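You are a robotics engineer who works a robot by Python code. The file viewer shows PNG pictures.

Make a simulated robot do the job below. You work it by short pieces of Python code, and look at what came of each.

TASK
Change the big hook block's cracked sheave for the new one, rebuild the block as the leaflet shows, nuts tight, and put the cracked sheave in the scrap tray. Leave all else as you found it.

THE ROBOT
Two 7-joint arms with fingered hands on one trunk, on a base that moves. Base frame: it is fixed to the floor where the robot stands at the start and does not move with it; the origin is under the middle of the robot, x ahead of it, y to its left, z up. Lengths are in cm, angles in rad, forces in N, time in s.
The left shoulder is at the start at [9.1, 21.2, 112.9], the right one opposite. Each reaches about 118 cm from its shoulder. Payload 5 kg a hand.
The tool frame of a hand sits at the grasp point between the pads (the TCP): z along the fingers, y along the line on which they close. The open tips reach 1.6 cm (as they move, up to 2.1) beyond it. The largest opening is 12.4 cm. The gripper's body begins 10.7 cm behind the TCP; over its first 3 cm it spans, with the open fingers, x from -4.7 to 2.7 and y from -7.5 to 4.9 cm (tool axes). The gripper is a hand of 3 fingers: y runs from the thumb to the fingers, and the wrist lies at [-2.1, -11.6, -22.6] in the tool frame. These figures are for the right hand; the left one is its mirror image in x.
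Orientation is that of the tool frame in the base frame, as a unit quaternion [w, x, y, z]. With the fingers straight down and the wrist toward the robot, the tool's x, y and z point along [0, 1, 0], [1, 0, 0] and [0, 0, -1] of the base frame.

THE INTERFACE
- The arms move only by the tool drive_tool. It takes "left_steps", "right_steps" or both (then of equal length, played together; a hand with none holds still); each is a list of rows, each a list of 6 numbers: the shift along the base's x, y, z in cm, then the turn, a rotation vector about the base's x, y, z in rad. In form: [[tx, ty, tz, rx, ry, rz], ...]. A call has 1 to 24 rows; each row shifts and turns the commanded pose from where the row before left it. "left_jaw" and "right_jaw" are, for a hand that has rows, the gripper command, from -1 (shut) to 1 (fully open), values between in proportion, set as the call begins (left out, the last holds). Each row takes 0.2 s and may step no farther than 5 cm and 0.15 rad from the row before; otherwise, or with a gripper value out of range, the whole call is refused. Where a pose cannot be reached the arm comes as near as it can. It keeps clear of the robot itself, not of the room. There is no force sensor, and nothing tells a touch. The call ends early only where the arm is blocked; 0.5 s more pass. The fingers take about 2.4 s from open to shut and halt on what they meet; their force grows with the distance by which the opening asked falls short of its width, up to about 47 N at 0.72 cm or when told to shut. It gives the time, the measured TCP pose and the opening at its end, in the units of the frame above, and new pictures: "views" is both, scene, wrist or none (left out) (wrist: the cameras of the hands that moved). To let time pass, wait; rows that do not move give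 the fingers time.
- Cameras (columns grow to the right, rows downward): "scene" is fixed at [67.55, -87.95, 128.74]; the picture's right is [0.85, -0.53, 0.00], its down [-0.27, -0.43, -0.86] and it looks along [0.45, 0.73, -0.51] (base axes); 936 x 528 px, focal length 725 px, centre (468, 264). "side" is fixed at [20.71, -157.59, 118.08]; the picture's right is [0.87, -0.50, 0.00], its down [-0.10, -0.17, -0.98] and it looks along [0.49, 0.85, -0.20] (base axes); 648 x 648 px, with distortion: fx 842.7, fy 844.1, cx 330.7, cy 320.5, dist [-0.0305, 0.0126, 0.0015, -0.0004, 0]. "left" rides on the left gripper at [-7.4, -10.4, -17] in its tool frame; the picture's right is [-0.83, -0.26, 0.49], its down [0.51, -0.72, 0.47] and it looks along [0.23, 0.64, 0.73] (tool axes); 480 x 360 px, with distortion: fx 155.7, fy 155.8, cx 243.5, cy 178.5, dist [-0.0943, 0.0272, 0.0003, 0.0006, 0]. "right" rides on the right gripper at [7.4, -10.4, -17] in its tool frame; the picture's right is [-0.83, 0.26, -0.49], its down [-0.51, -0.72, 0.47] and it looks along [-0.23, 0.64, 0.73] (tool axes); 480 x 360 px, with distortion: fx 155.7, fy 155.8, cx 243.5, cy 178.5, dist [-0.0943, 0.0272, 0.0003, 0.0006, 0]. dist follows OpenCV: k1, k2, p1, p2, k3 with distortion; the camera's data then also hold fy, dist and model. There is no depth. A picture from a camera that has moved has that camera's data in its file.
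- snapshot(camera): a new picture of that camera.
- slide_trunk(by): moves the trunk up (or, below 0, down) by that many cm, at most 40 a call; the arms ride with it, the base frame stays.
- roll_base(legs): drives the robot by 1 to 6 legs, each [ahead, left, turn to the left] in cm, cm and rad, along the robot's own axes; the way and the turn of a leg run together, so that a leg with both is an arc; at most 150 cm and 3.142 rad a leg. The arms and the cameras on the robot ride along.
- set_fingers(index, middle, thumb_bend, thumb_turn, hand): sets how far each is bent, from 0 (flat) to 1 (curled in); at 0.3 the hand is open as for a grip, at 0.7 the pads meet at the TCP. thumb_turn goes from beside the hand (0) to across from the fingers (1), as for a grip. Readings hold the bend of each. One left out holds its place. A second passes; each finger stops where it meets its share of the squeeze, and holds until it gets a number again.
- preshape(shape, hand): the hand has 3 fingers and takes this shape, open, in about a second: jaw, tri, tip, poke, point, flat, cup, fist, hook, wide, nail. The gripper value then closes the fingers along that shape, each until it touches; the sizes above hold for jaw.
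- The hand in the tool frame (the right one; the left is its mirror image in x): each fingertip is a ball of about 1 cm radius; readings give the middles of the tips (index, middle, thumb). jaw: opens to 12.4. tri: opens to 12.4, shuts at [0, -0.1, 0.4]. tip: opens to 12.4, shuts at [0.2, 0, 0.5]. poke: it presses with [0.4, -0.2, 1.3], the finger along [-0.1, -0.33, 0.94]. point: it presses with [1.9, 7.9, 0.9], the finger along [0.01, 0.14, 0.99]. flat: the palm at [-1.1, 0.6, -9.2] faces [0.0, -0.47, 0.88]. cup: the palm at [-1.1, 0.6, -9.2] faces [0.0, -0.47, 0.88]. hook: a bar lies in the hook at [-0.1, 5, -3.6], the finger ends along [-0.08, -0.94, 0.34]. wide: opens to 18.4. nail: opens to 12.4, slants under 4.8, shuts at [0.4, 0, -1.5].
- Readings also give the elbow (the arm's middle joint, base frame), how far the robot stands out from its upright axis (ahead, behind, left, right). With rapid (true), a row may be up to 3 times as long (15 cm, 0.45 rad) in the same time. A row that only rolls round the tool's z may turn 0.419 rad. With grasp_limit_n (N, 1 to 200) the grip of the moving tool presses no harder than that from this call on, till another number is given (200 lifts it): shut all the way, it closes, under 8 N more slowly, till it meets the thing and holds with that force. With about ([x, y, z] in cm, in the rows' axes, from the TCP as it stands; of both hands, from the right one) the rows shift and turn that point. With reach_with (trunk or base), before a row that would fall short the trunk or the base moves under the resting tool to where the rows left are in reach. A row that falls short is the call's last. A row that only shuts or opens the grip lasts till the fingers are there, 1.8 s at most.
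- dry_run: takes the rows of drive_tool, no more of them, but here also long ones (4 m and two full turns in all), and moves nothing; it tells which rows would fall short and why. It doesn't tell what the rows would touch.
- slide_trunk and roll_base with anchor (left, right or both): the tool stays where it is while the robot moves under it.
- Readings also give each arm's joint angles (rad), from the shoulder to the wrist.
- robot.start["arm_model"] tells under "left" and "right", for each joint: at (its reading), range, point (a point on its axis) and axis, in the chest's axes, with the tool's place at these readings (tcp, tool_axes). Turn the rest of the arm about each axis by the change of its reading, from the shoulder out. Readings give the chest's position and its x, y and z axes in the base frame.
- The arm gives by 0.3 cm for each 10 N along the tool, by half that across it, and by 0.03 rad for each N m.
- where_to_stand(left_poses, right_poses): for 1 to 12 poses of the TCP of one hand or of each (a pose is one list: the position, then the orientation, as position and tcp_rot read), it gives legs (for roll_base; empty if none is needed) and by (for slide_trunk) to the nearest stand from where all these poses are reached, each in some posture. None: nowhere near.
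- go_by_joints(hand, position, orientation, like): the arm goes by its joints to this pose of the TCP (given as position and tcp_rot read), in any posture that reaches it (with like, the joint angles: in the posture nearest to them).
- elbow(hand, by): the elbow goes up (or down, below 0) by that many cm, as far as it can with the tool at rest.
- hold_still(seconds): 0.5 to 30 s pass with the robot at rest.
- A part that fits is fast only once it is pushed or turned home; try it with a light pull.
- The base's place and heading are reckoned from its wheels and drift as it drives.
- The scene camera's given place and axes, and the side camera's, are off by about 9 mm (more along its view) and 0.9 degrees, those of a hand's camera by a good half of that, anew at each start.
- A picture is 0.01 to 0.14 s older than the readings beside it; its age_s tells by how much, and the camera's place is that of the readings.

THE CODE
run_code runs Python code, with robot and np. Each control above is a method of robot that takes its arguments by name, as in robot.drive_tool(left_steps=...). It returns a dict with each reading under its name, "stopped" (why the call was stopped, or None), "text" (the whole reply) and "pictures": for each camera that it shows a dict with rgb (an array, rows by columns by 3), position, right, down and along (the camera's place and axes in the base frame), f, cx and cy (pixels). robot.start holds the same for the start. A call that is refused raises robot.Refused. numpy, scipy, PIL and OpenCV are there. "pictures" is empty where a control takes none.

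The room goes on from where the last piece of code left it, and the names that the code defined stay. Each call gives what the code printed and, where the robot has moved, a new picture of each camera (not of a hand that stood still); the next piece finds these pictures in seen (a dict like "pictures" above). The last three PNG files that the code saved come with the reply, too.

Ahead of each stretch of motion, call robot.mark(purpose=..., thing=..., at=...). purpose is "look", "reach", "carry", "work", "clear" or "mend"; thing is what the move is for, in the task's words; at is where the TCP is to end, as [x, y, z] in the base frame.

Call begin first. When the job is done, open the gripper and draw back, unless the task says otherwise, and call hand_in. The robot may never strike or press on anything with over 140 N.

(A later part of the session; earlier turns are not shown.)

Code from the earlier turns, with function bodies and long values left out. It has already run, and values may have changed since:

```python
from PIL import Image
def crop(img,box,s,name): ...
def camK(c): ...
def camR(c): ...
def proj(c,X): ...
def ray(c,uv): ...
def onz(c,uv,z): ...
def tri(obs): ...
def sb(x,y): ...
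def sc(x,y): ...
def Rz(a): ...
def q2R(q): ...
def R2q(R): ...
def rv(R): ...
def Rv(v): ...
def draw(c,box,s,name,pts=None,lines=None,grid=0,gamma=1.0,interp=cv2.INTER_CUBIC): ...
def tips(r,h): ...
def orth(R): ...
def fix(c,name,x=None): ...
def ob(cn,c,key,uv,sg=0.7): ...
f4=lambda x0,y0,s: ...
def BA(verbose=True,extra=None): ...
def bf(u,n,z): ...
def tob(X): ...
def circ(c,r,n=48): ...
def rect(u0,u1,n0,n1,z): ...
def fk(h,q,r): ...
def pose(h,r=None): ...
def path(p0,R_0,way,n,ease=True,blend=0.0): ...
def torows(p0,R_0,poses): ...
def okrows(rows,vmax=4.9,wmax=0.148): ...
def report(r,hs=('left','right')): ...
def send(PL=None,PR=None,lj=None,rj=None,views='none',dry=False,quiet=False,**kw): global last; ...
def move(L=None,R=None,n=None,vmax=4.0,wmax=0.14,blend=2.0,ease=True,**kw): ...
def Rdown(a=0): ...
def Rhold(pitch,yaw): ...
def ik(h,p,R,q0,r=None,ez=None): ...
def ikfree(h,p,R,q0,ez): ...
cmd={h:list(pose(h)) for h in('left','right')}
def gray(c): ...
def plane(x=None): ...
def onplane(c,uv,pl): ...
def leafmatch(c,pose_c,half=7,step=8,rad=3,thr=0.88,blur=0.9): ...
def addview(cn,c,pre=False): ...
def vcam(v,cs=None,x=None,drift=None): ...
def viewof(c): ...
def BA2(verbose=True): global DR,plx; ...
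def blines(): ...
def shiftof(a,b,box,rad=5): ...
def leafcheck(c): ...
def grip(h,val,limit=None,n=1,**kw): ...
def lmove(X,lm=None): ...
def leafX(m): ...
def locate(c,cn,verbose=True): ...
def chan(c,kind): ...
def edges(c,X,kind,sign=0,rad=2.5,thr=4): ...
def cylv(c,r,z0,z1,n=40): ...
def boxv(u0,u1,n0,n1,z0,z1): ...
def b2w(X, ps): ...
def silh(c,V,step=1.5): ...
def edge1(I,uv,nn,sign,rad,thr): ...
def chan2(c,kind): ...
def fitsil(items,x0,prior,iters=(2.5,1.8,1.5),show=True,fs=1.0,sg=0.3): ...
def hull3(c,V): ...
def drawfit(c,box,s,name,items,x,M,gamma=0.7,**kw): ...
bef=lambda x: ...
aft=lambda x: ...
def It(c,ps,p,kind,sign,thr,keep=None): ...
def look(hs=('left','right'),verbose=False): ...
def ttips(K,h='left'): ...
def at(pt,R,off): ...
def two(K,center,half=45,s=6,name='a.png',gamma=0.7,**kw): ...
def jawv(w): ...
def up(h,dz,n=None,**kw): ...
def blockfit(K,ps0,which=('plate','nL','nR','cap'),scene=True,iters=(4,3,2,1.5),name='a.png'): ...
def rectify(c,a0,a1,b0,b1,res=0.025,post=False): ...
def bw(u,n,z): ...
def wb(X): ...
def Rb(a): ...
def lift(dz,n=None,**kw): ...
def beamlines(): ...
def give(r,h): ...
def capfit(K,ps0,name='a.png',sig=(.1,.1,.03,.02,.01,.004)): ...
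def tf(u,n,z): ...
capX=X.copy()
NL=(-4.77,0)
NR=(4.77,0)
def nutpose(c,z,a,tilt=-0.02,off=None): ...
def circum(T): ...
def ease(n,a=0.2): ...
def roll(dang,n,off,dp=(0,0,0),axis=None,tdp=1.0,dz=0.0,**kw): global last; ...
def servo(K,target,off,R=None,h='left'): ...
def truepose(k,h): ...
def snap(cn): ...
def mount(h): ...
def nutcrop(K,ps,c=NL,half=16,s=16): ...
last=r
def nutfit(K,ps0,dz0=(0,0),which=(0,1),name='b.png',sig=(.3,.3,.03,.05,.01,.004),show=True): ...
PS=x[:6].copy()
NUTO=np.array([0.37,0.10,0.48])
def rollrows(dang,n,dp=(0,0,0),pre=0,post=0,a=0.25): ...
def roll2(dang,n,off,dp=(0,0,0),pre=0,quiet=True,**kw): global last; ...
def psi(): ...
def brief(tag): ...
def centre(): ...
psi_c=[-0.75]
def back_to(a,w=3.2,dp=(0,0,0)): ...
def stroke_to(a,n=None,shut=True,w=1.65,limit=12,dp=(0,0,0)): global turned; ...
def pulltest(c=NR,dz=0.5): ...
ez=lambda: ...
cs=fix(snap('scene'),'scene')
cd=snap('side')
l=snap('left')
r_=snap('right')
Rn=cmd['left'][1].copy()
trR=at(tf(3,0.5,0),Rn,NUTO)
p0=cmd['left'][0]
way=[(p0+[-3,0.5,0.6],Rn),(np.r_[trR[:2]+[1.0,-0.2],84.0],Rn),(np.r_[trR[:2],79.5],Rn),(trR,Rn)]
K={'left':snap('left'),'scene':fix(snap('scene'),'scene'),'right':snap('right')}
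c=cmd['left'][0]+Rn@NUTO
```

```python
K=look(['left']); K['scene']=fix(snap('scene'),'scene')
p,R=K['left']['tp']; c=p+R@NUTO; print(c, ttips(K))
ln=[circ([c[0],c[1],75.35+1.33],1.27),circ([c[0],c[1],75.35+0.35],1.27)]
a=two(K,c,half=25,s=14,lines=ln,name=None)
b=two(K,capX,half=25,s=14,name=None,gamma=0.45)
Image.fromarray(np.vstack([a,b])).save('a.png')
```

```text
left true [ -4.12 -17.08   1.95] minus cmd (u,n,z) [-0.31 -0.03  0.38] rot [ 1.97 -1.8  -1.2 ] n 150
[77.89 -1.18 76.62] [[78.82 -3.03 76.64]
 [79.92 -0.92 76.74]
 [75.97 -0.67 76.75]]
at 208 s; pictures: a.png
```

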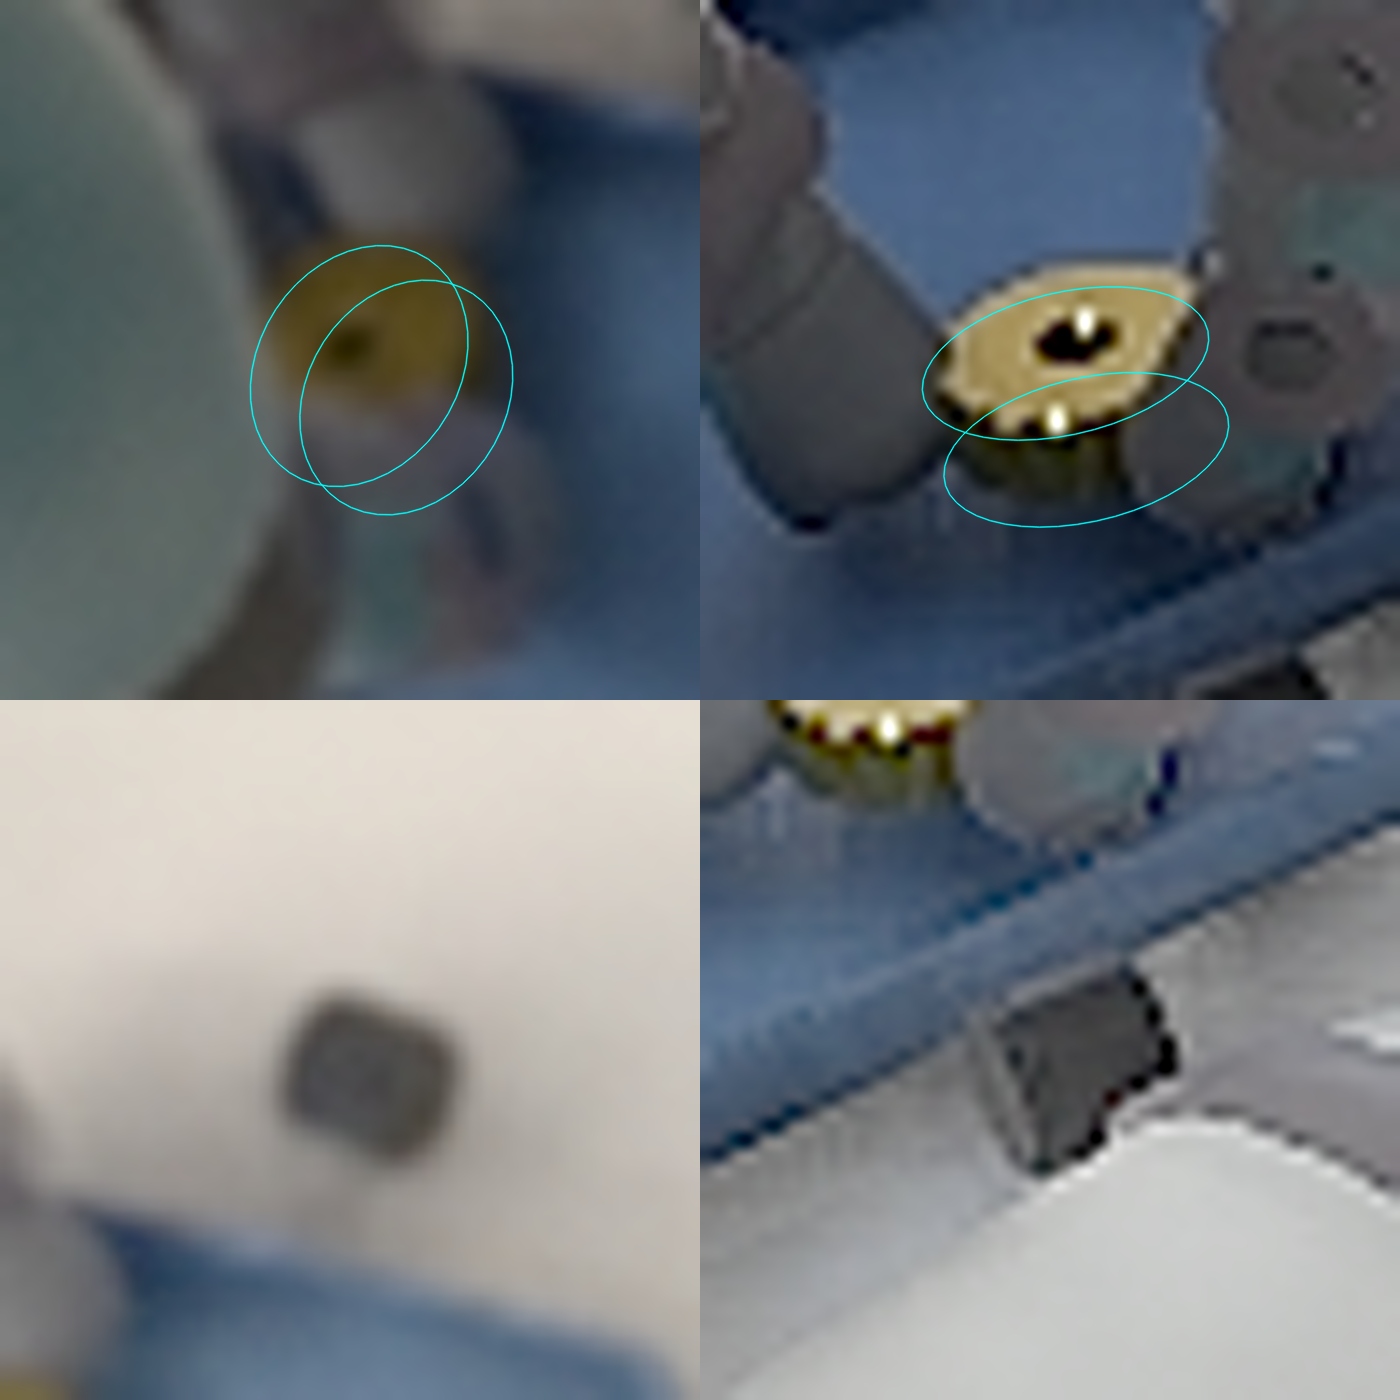

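```python
r=up('left',-0.28,n=2)
robot.mark(purpose='clear',thing='nut',at=[float(v) for v in cmd['left'][0]])
r=grip('left',jawv(3.2),n=2)
trR_cmd=[x.copy() for x in cmd['left']]
K=look(['left']); K['scene']=fix(snap('scene'),'scene')
p,R=K['left']['tp']; c=p+R@NUTO; print(c, ttips(K))
ln=[circ([c[0],c[1],75.35+1.33],1.27),circ([c[0],c[1],75.35+0.35],1.27)]
a=two(K,c,half=25,s=14,lines=ln)
KtrR=K
```

```text
t 208.5 stopped None
left pos [77.6  -1.63 77.06] blk [ -3.96 -17.15   1.91] err [-0.15  0.12  0.62] rot err(mrad) [ 0.42  0.56 -2.08] w 1.98 
   tips [[-0.91, 1.81, 0.41], [1.46, 1.78, 0.3], [-0.04, -1.84, 0.32]] bend [0.65, 0.65, 0.64, 1.0] elb [56.28, 48.72, 99.36] q [1.808, 0.681, -1.47, 2.077, 0.728, -1.199, 1.009]
t 210.2 stopped None
left pos [77.5  -1.54 76.89] blk [ -4.08 -17.22   1.74] err [-0.25  0.21  0.45] rot err(mrad) [ 1.73  6.05 -3.81] w 3.17 
   tips [[-0.86, 1.96, 0.29], [1.45, 2.62, 0.37], [-0.08, -1.83, 0.22]] bend [0.65, 0.6, 0.62, 1.0] elb [56.2, 48.75, 99.47] q [1.806, 0.679, -1.47, 2.073, 0.73, -1.201, 1.009]
left true [ -4.11 -17.19   1.87] minus cmd (u,n,z) [-0.31 -0.14  0.58] rot [ 3.57  3.97 -1.59] n 152
[77.78 -1.22 76.54] [[78.88 -3.15 76.76]
 [80.51 -1.39 76.67]
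 [75.85 -0.75 76.78]]
at 211 s; pictures: scene, left, side, a.png
```

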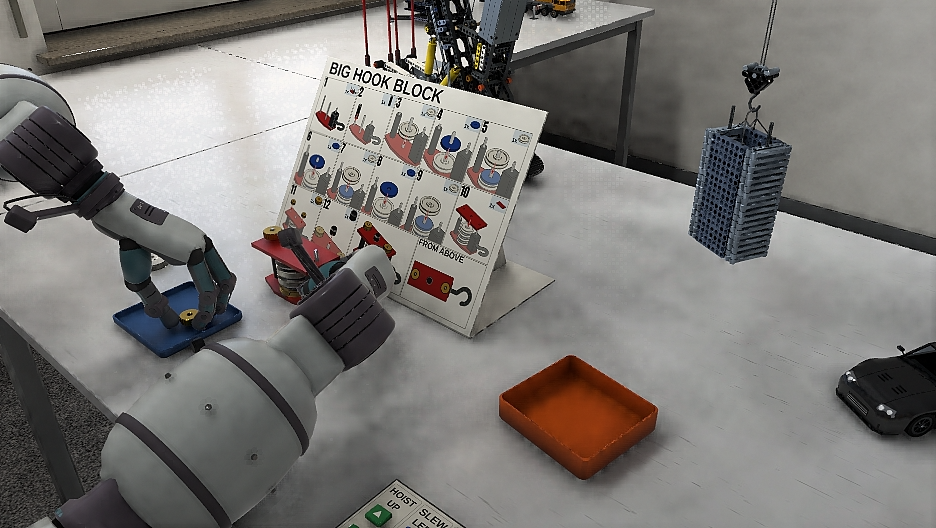

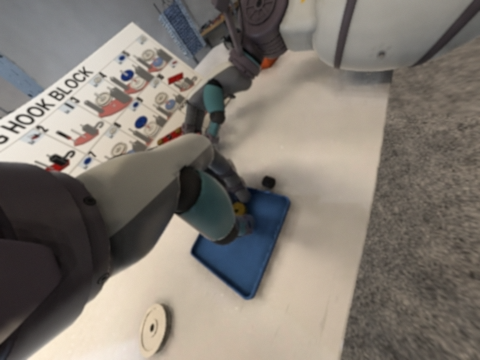

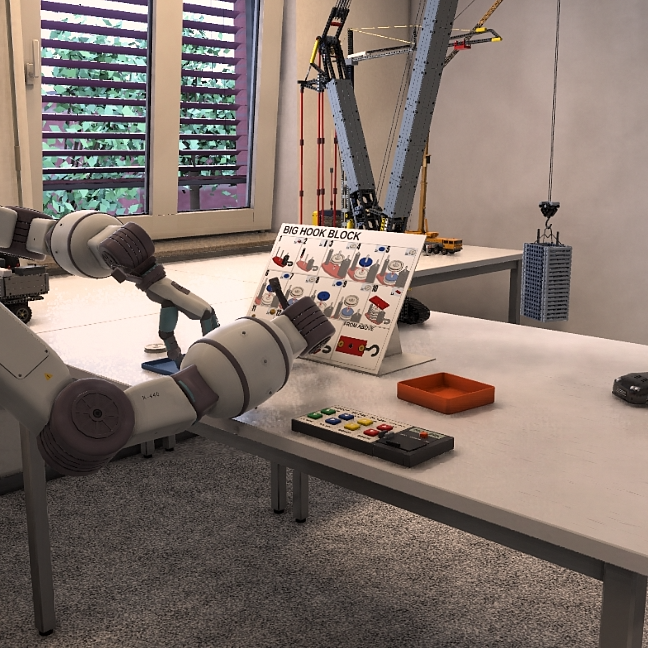

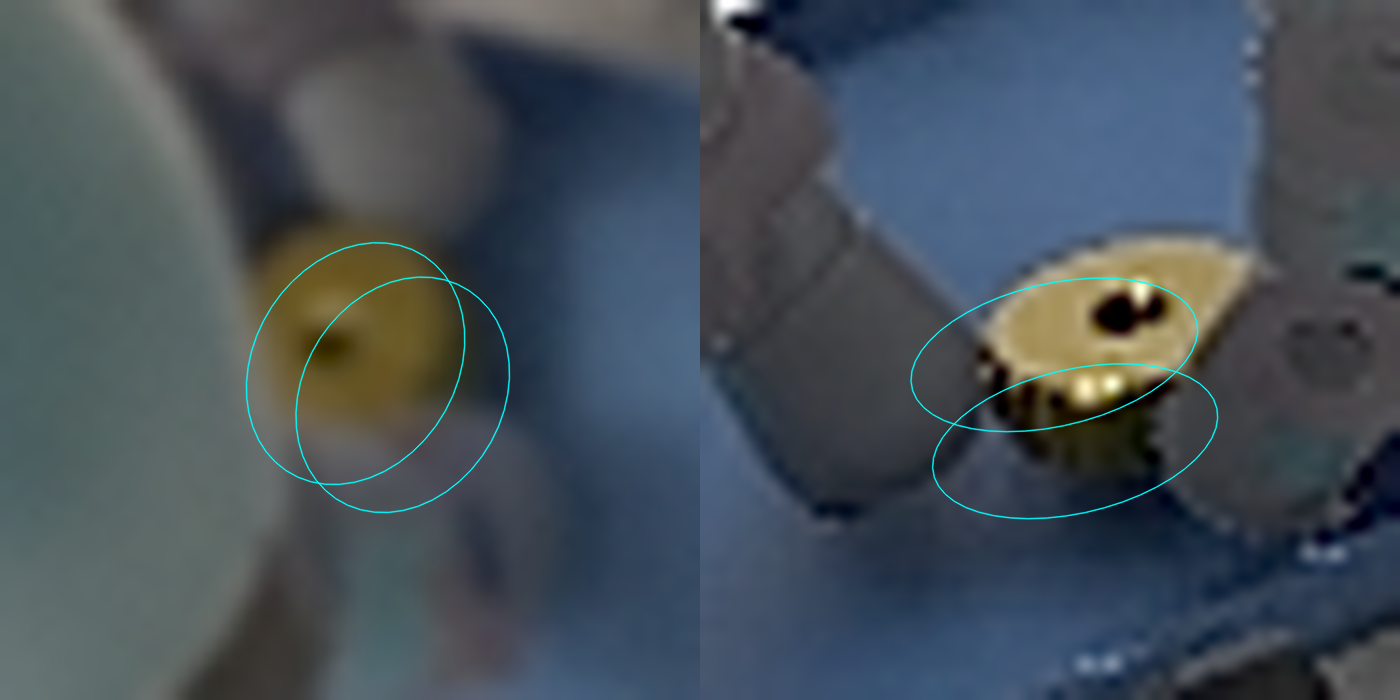

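```python
hov=nutpose(NL,9.6,-1.0)
robot.mark(purpose='reach',thing='second nut',at=[float(v) for v in hov[0]])
p0,Rn=cmd['left']
r=send(PL=[(p0+[0,0,0.3],Rn),(p0+[0,0,0.7],Rn),(p0+[0,0,1.5],Rn)],quiet=True)
brief('up')
way=[(p0+[0,0,6],Rn),(np.r_[0.35*p0[:2]+0.65*hov[0][:2],87.0],hov[1]),(hov[0]+[0,0,1.2],hov[1]),hov]
r=move(L=way,n=11,blend=2.0)
psi_c[0]=-1.0
K=look()
PSn=blockfit(K,PS,which=('plate','nL'))
```

```text
up t 211.5 w 3.32 err [-0.26  0.23  0.21] tips [[-0.93, 2.55, 0.45], [1.49, 2.57, 0.46], [-0.02, -3.05, 0.38]] z [2.55 2.53 2.49] q6 -1.213 elb 99.73
t 214.0 stopped None
left pos [92.37  3.96 85.16] blk [-4.84 -1.38 10.01] err [-0.11  0.25  0.12] rot err(mrad) [ 0.83  4.16 -5.36] w 3.11 
   tips [[-0.93, 2.55, 0.45], [1.49, 2.57, 0.46], [-0.03, -2.71, 0.35]] bend [0.59, 0.59, 0.6, 1.0] elb [57.94, 48.19, 105.04] q [1.944, 0.674, -1.379, 1.688, 1.216, -1.012, 0.318]
left true [-4.88 -1.3  10.08] minus cmd (u,n,z) [-0.31  0.06  0.2 ] rot [ 1.07  2.93 -6.62] n 91
right true [ 5.11 -1.21  3.24] minus cmd (u,n,z) [0.07 0.07 0.1 ] rot [-1.75 -4.58 -2.36] n 268
n [79, 10, 73, 23, 59, 23] med 0.22048356384014473
pose [93.892, -0.5, 75.174, 0.264, 0.006, -0.033] [0.036, 0.026, 0.014, 0.002, 0.005, 0.002]
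at 214 s; pictures: scene, left, side, a.png
```

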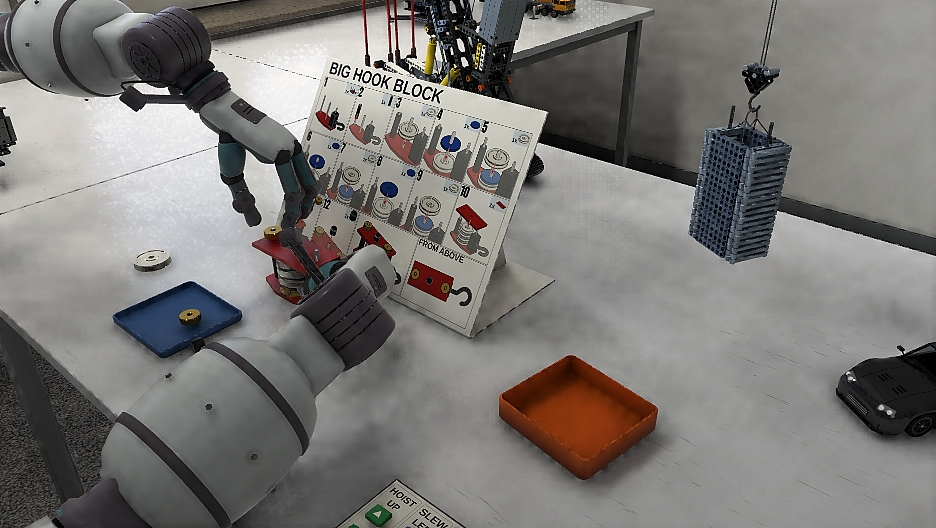

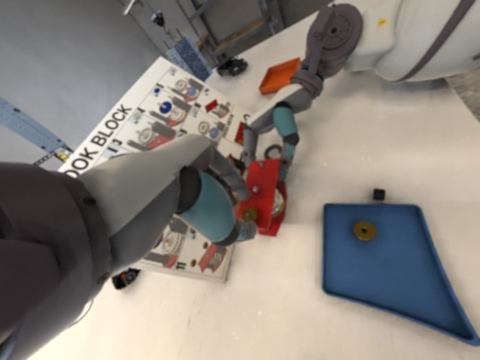

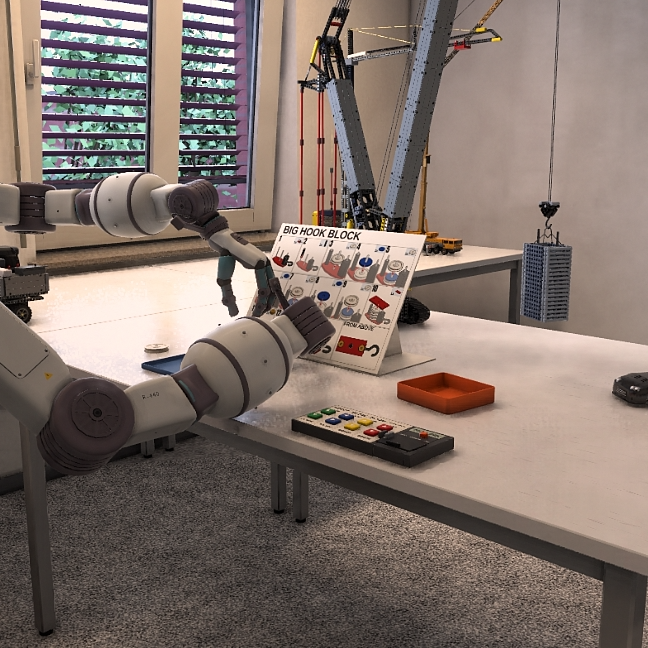

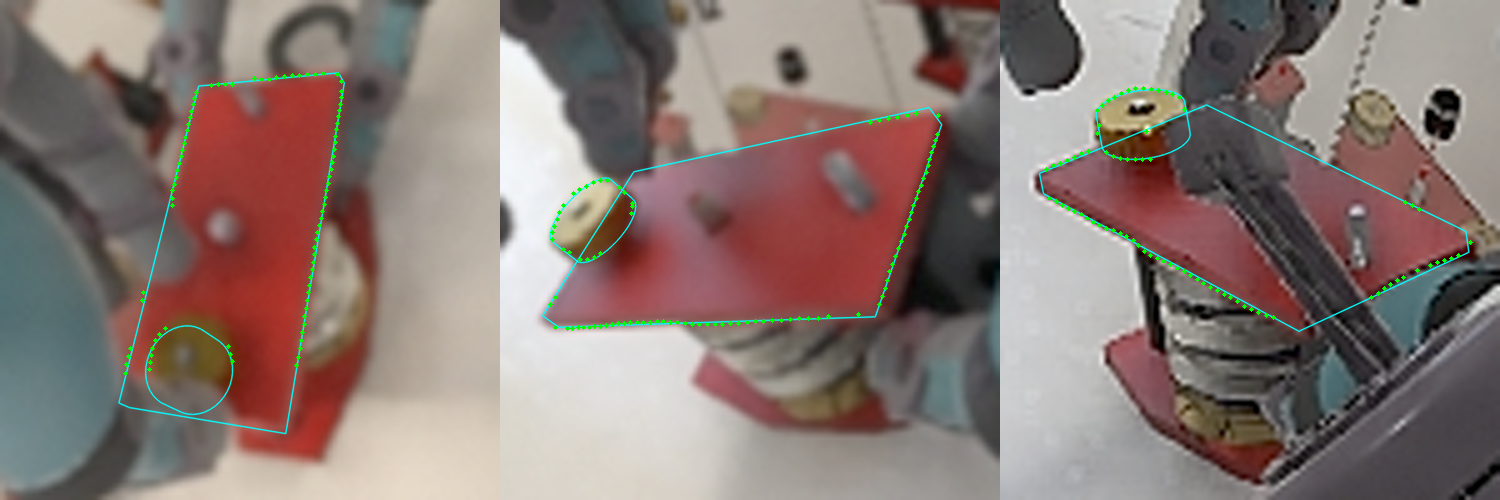

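```python
K['scene']=fix(snap('scene'),'scene')
print(b2w([-4.77,0,8.03],PSn),bw(-4.77,0,8.03))
two(K,bw(-4.77,0,7.8),half=20,s=13,lines=[circ(b2w([-4.77,0,8.03],PSn)[0],1.27)],grid=5,gamma=0.6)
```

```text
[[92.54  4.35 83.04]] [92.62  4.05 83.19]
at 214 s; pictures: a.png
```

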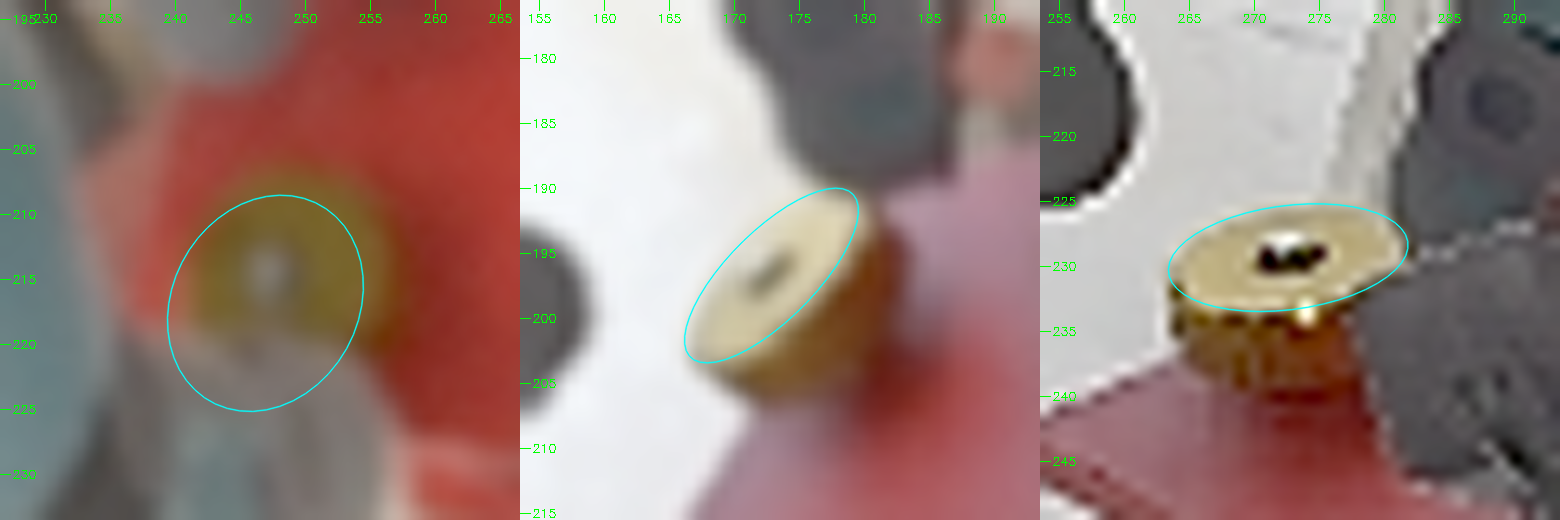

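```python
X,res=tri([(K['left'],np.array([247.0,214.4])),(K['right'],np.array([172.7,196.7])),(K['scene'],np.array([272.6,229.0]))])
print(X,res,wb(X))
x=nutfit(K,PS,which=(0,),name='b.png')
print(b2w([-4.77,0,8.03+x[6]],x[:6]))
```

```text
[92.48  4.05 83.22] [array([0.4, 0.2]), array([-0.1, -0.4]), array([0.2, 0.1])] [-4.81 -0.14  8.06]
fit [93.882, -0.496, 75.17, 0.264, 0.004, -0.032, -0.006, 0.0] sd dz [0.028, 0.4] [79, 10, 73, 23, 58, 22]
[[92.54  4.35 83.03]]
at 214 s; pictures: b.png
```

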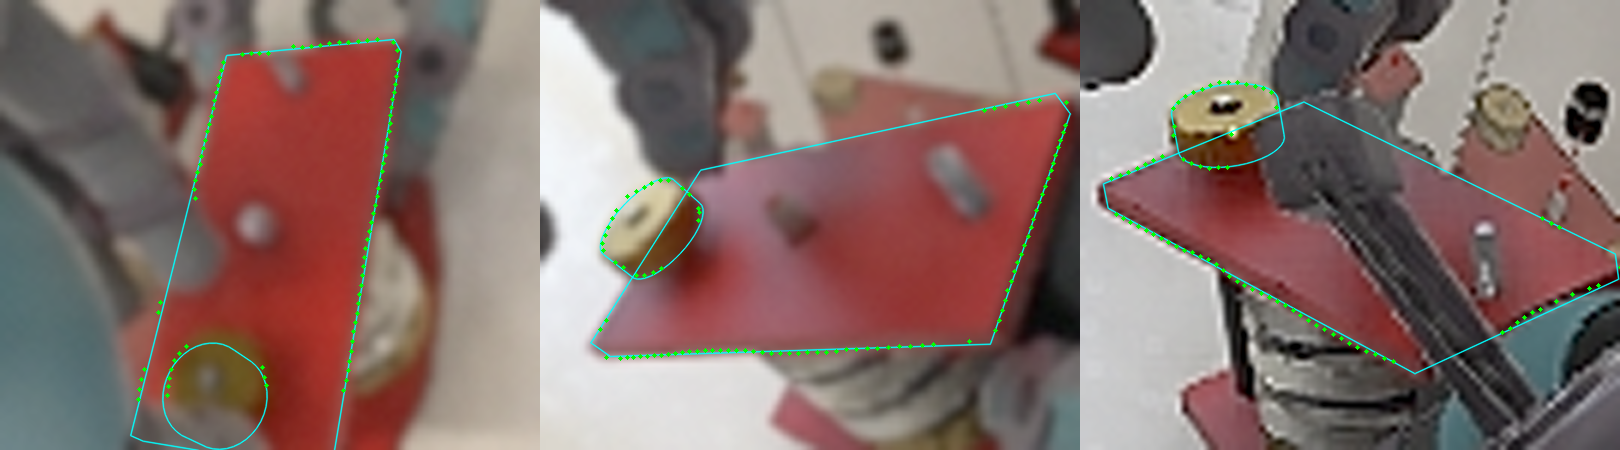

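```python
NLm=(-4.81,-0.12)
A0,A1=-2.1,0.6
tgt=nutpose(NLm,7.9,A0)
move(L=[tgt],n=10,dry=True)
robot.mark(purpose='reach',thing='second nut',at=[float(v) for v in tgt[0]])
c0=cmd['left'][0]+cmd['left'][1]@NUTO; c1=tgt[0]+tgt[1]@NUTO
r=roll2(A0-psi_c[0],6,NUTO,dp=c1-c0,quiet=False); psi_c[0]=A0
brief('down')
K=look(['right']); K['scene']=fix(snap('scene'),'scene'); K['left']=snap('left')
two(K,bw(*NLm,7.8),half=28,s=9,lines=[circ(bw(*NLm,8.06),1.27)],pts=tips(last,'left'),gamma=0.6)
```

```text
every row is in reach
left fingertips at the last pose, as now bent (base frame): [[90.6, 2.0, 83.0], [92.9, 1.4, 83.0], [92.8, 6.9, 83.0]]
Traceback (most recent call last):
  File "code80", line 8, in <module>
    r=roll2(A0-psi_c[0],6,NUTO,dp=c1-c0,quiet=False); psi_c[0]=A0
  File "code63", line 12, in roll2
    r=robot.drive_tool(left_steps=rollrows(dang,n,dp,pre),about=[float(v) for v in ab],views='none',**kw); last=r
Refused: row 2 steps farther than a row can; nothing moved
at 214 s; pictures: scene, side
```

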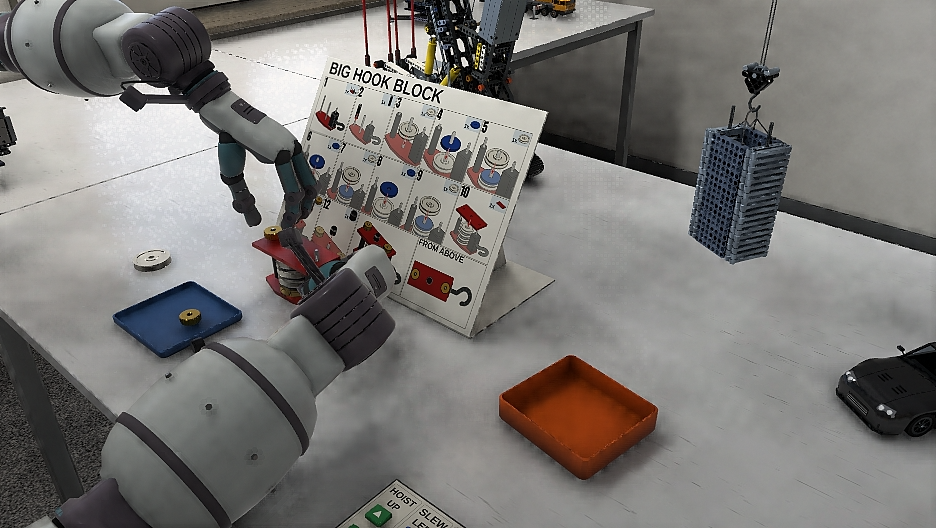

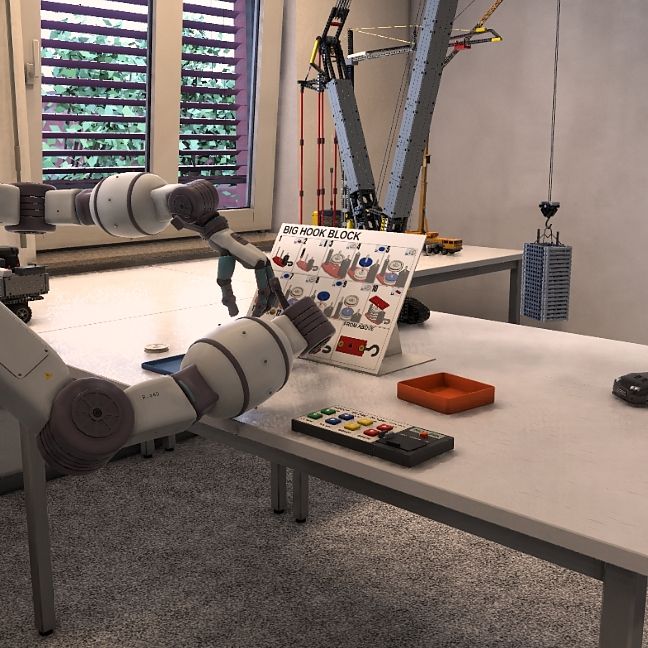

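```python
r=move(L=[tgt],wmax=0.148); psi_c[0]=A0
brief('down')
K=look(['right']); K['scene']=fix(snap('scene'),'scene'); K['left']=snap('left')
two(K,bw(*NLm,7.8),half=28,s=9,lines=[circ(bw(*NLm,8.06),1.27)],pts=tips(last,'left'),gamma=0.6)
```

```text
t 216.5 stopped None
left pos [92.19  4.35 83.48] blk [-5.27 -1.44  8.33] err [-0.15  0.23  0.14] rot err(mrad) [-7.35 -0.03 -5.52] w 3.11 
   tips [[-0.93, 2.55, 0.45], [1.49, 2.57, 0.46], [-0.03, -2.71, 0.35]] bend [0.59, 0.59, 0.6, 1.0] elb [61.4, 41.27, 102.88] q [1.904, 0.504, -1.269, 1.253, 1.906, -1.374, -1.15]
down t 216.5 w 3.11 err [-0.15  0.23  0.14] tips [[-0.93, 2.55, 0.45], [1.49, 2.57, 0.46], [-0.03, -2.71, 0.35]] z [7.93 7.93 7.89] q6 -1.374 elb 102.88
right true [ 5.12 -1.22  3.24] minus cmd (u,n,z) [0.08 0.06 0.1 ] rot [-1.69 -4.81 -2.11] n 280
at 216 s; pictures: scene, left, side, a.png
```

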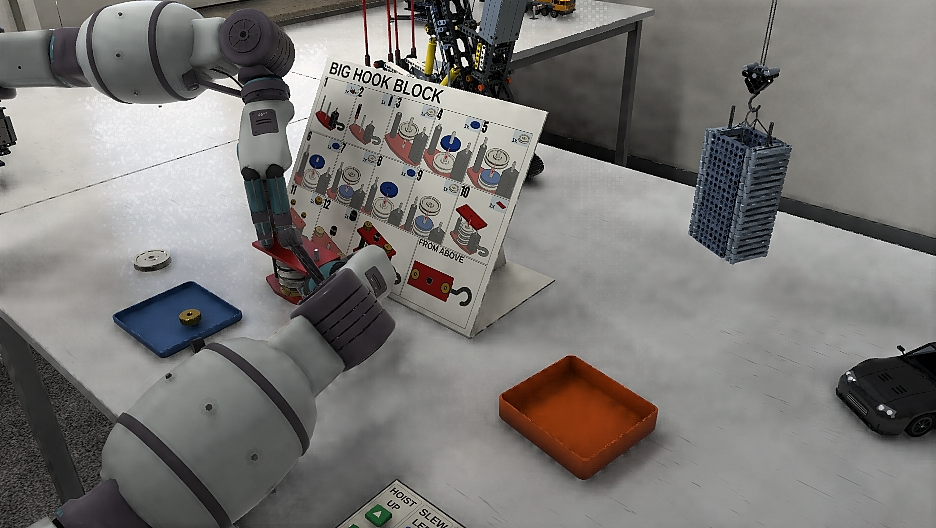

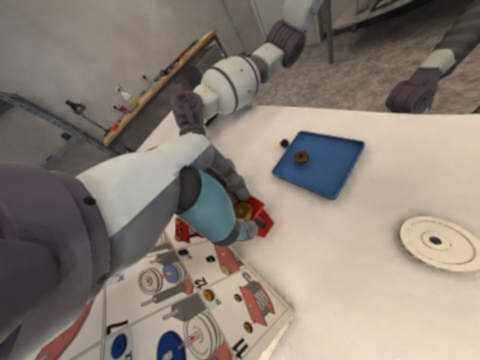

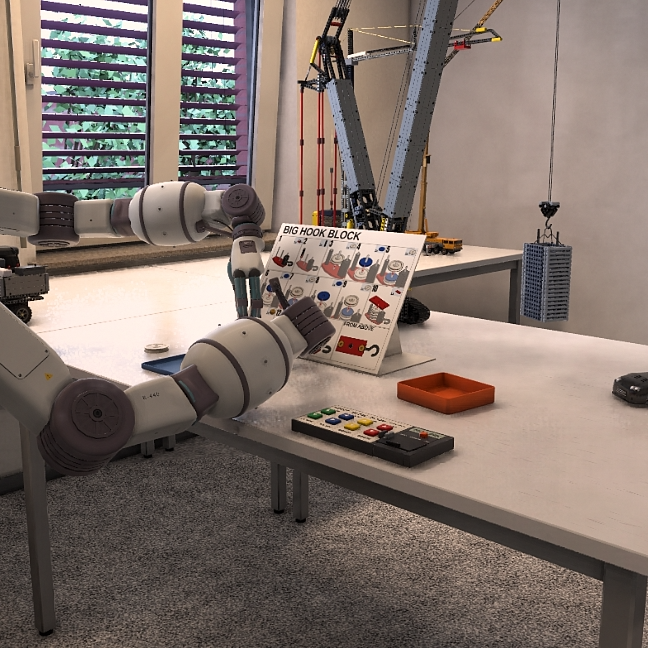

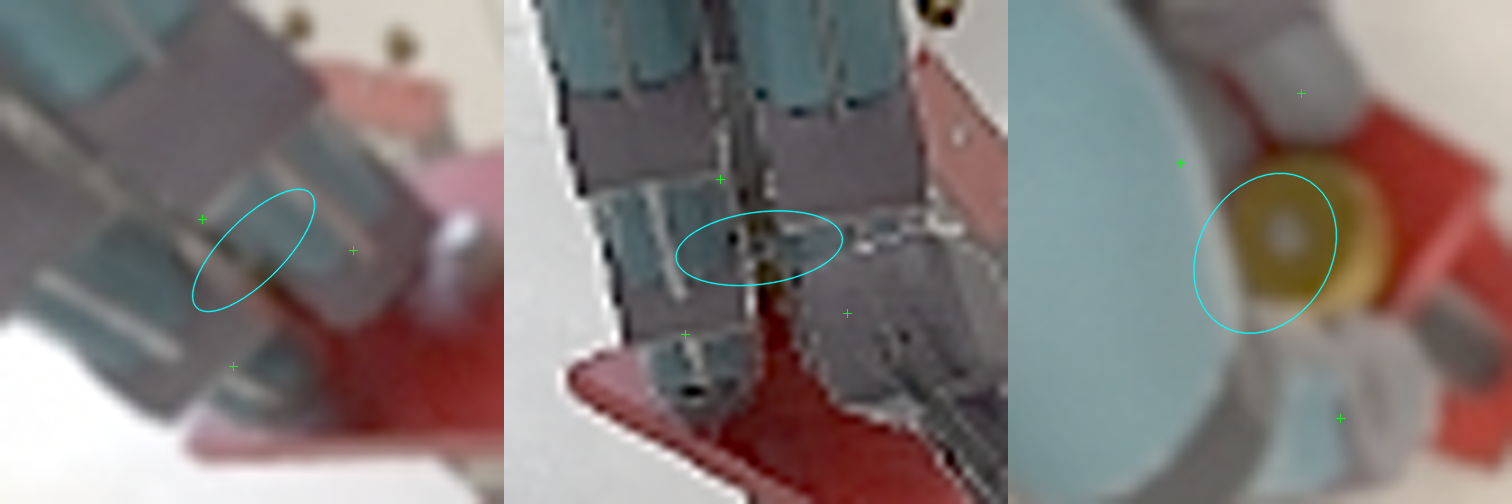

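```python
robot.mark(purpose='work',thing='second nut',at=[float(v) for v in cmd['left'][0]])
turned=0
def sb(tag):
    r=last; print(tag,'t',r['t'],'w',r['left_grip_width'],'err',np.round(np.array(r['left_position'])-cmd['left'][0],2),'tz',np.round(wb(tips(r,'left'))[:,2],2),'q6',r['left_joint angles'][5],'elb',r['left_elbow'][2],'stop',r['stopped'],'Rw',r['right_grip_width'])
ok=True
for i in range(3):
    r=stroke_to(A1); sb('stroke')
    if r['stopped'] or not 1.8<r['left_grip_width']<2.6: ok=False; break
    if i<2:
        r=back_to(A0); sb('back')
        if r['stopped']: break
K=look(['left','right']); K['scene']=fix(snap('scene'),'scene')
two(K,bw(*NLm,7.8),half=24,s=11,lines=[circ(bw(*NLm,8.06),1.27)],gamma=0.6)
```

```text
stroke t 220.8 w 1.86 err [-0.06  0.22  0.12] tz [8.   7.95 7.98] q6 -1.929 elb 103.06 stop None Rw 2.26
back t 224.5 w 3.25 err [-0.24  0.08  0.13] tz [7.91 7.86 8.01] q6 -1.337 elb 104.06 stop None Rw 2.26
stroke t 229.0 w 1.86 err [-0.31  0.27  0.29] tz [8.23 8.07 8.27] q6 -1.89 elb 105.31 stop None Rw 2.3
back t 232.8 w 3.18 err [-0.29  0.13  0.27] tz [8.1  8.14 8.11] q6 -1.325 elb 104.46 stop None Rw 2.32
stroke t 237.2 w 1.98 err [-0.2   0.07  0.16] tz [8.2  8.   8.15] q6 -1.876 elb 106.49 stop None Rw 2.32
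left true [-4.54 -1.08  8.66] minus cmd (u,n,z) [-0.18 -0.08  0.32] rot [ 1.54 -2.74  0.52] n 279
right true [ 5.05 -1.2   3.26] minus cmd (u,n,z) [0.01 0.08 0.12] rot [-2.21 -2.71 -4.46] n 278
at 237 s; pictures: scene, left, side, a.png
```

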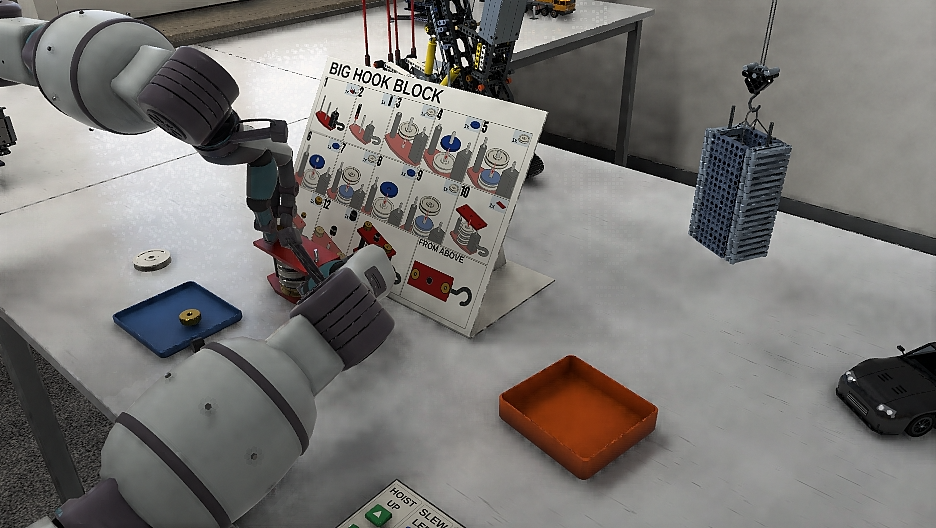

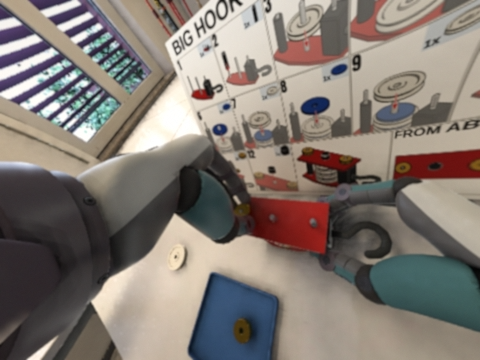

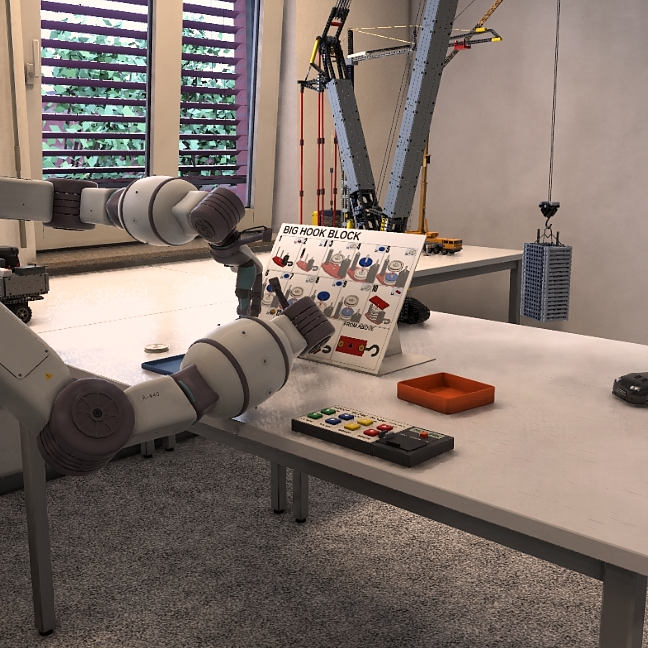

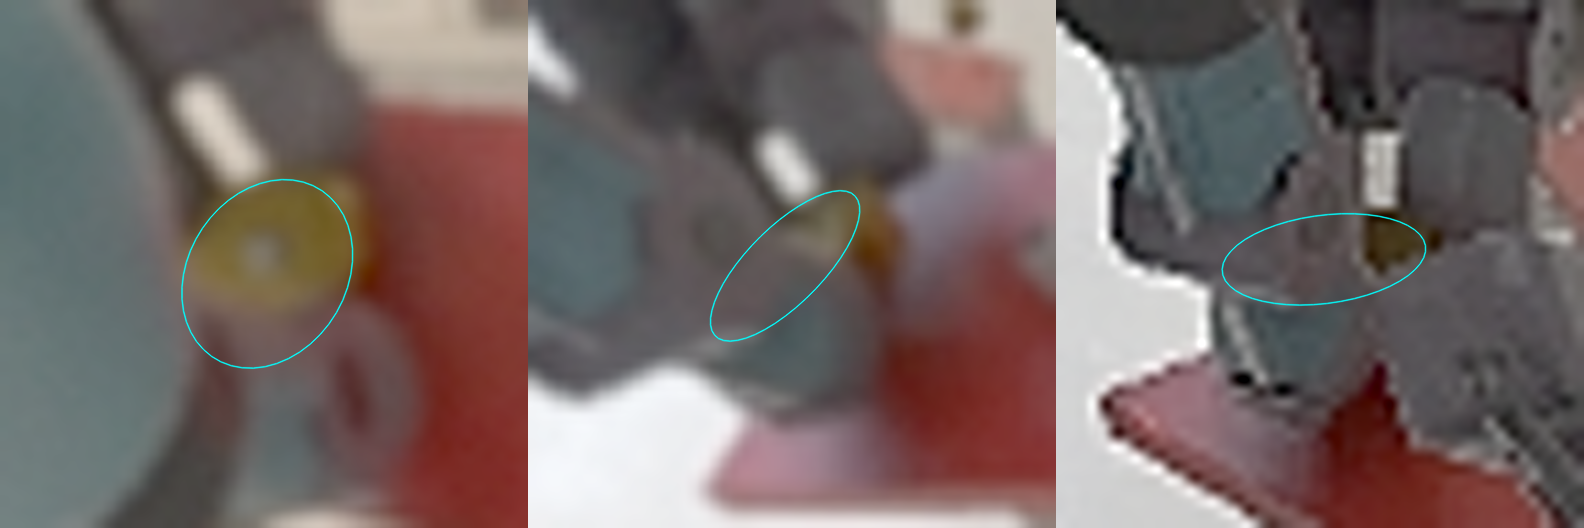

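```python
r=back_to(-0.75,dp=(0,0,-0.08)); sb('back')
K=look(['left','right']); K['scene']=fix(snap('scene'),'scene')
two(K,bw(*NLm,7.8),half=20,s=13,lines=[circ(bw(*NLm,8.06),1.27)],gamma=0.6,grid=5)
```

```text
back t 239.9 w 3.15 err [-0.2   0.32  0.28] tz [8.11 8.02 8.15] q6 -0.99 elb 108.71 stop None Rw 2.32
left true [-4.88 -1.56  8.61] minus cmd (u,n,z) [-0.34 -0.11  0.35] rot [ 6.23 -6.37 -1.98] n 133
right true [ 5.12 -1.23  3.26] minus cmd (u,n,z) [0.08 0.05 0.12] rot [-3.   -2.12 -2.94] n 268
at 240 s; pictures: scene, left, side, a.png
```

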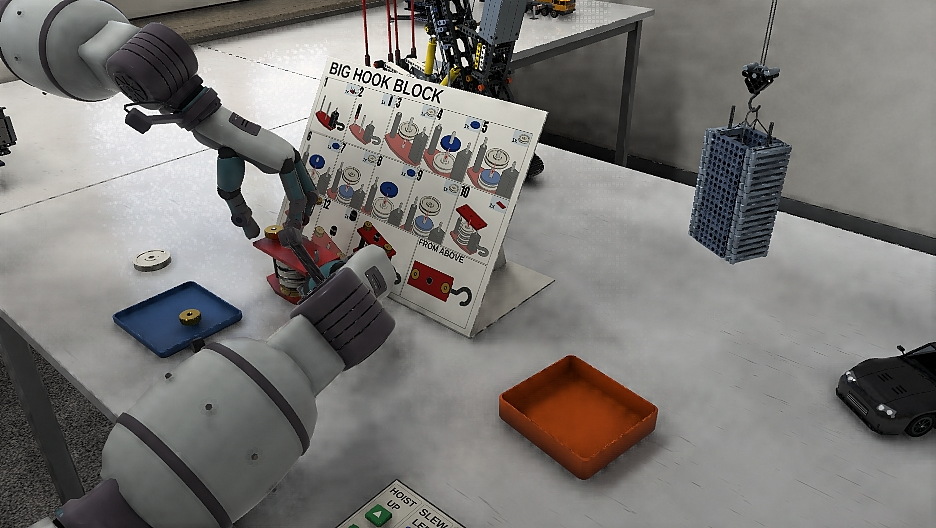

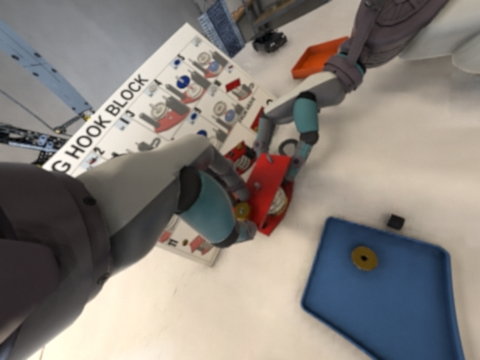

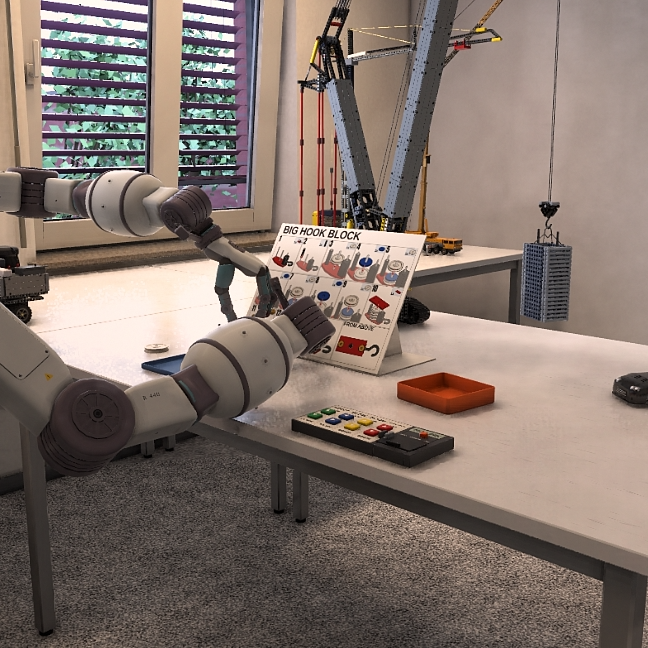

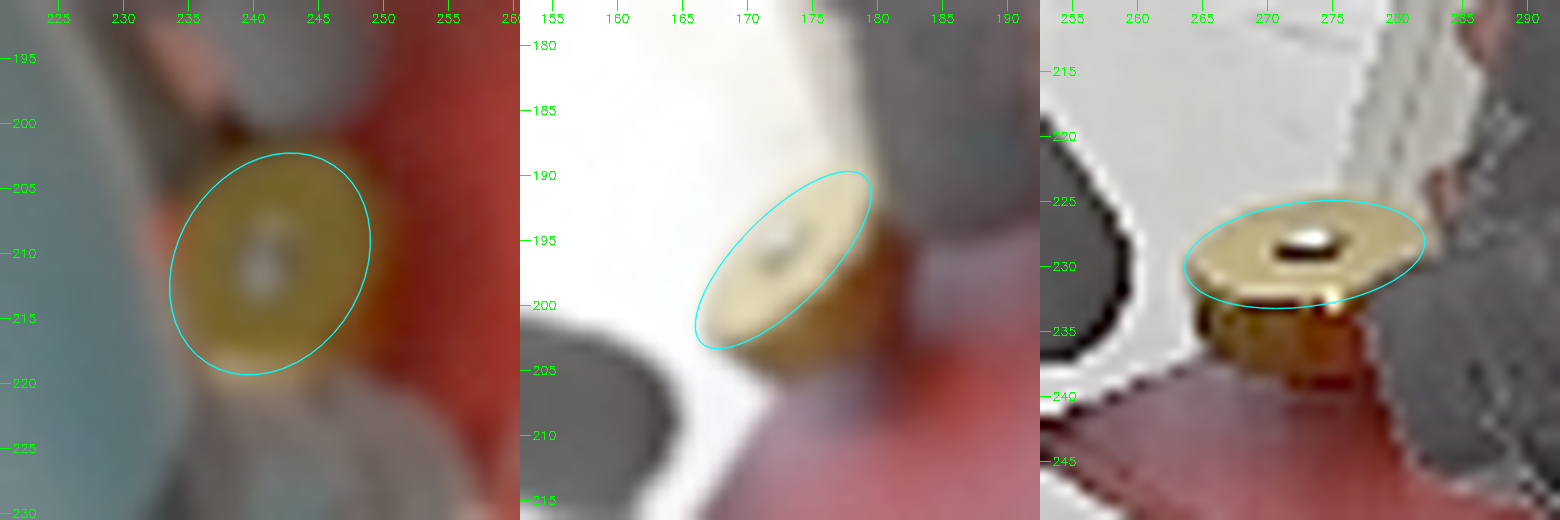

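```python
r=back_to(A0,dp=(0,0,-0.14)); sb('back')
for i in range(3):
    r=stroke_to(A1); sb('stroke')
    if r['stopped'] or not 1.8<r['left_grip_width']<2.6: ok=False; break
    if i<2:
        r=back_to(A0); sb('back')
        if r['stopped']: break
r=back_to(-0.75); sb('back')
print(turned/2/np.pi)
K=look(['left','right']); K['scene']=fix(snap('scene'),'scene')
two(K,bw(*NLm,7.8),half=20,s=13,lines=[circ(bw(*NLm,8.06),1.27)],gamma=0.6,grid=5)
```

```text
back t 242.0 w 3.15 err [-0.13  0.19  0.22] tz [7.91 7.83 7.94] q6 -1.335 elb 104.29 stop None Rw 2.32
stroke t 246.4 w 1.94 err [-0.23  0.    0.01] tz [7.85 7.74 7.86] q6 -1.899 elb 105.02 stop None Rw 2.34
back t 250.4 w 3.01 err [-0.38  0.16  0.08] tz [7.78 7.81 7.79] q6 -1.323 elb 104.75 stop None Rw 2.34
stroke t 254.5 w 2.03 err [-0.21  0.13  0.12] tz [7.79 7.98 8.01] q6 -1.878 elb 106.21 stop None Rw 2.34
back t 258.4 w 3.19 err [-0.35  0.21  0.34] tz [8.11 8.14 8.18] q6 -1.337 elb 104.05 stop None Rw 2.34
stroke t 263.0 w 1.74 err [-0.26  0.29  0.17] tz [7.99 8.03 8.01] q6 -1.901 elb 105.38 stop None Rw 2.34
back t 266.0 w 3.11 err [-0.35  0.45  0.12] tz [7.91 7.95 7.9 ] q6 -1.011 elb 107.67 stop None Rw 2.34
2.5783100780887045
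left true [-4.92 -1.56  8.6 ] minus cmd (u,n,z) [-0.38 -0.11  0.32] rot [ 4.27 -6.47 -0.62] n 131
right true [ 5.12 -1.22  3.23] minus cmd (u,n,z) [0.08 0.06 0.08] rot [-2.52 -4.08 -2.54] n 271
at 266 s; pictures: scene, side, a.png
```

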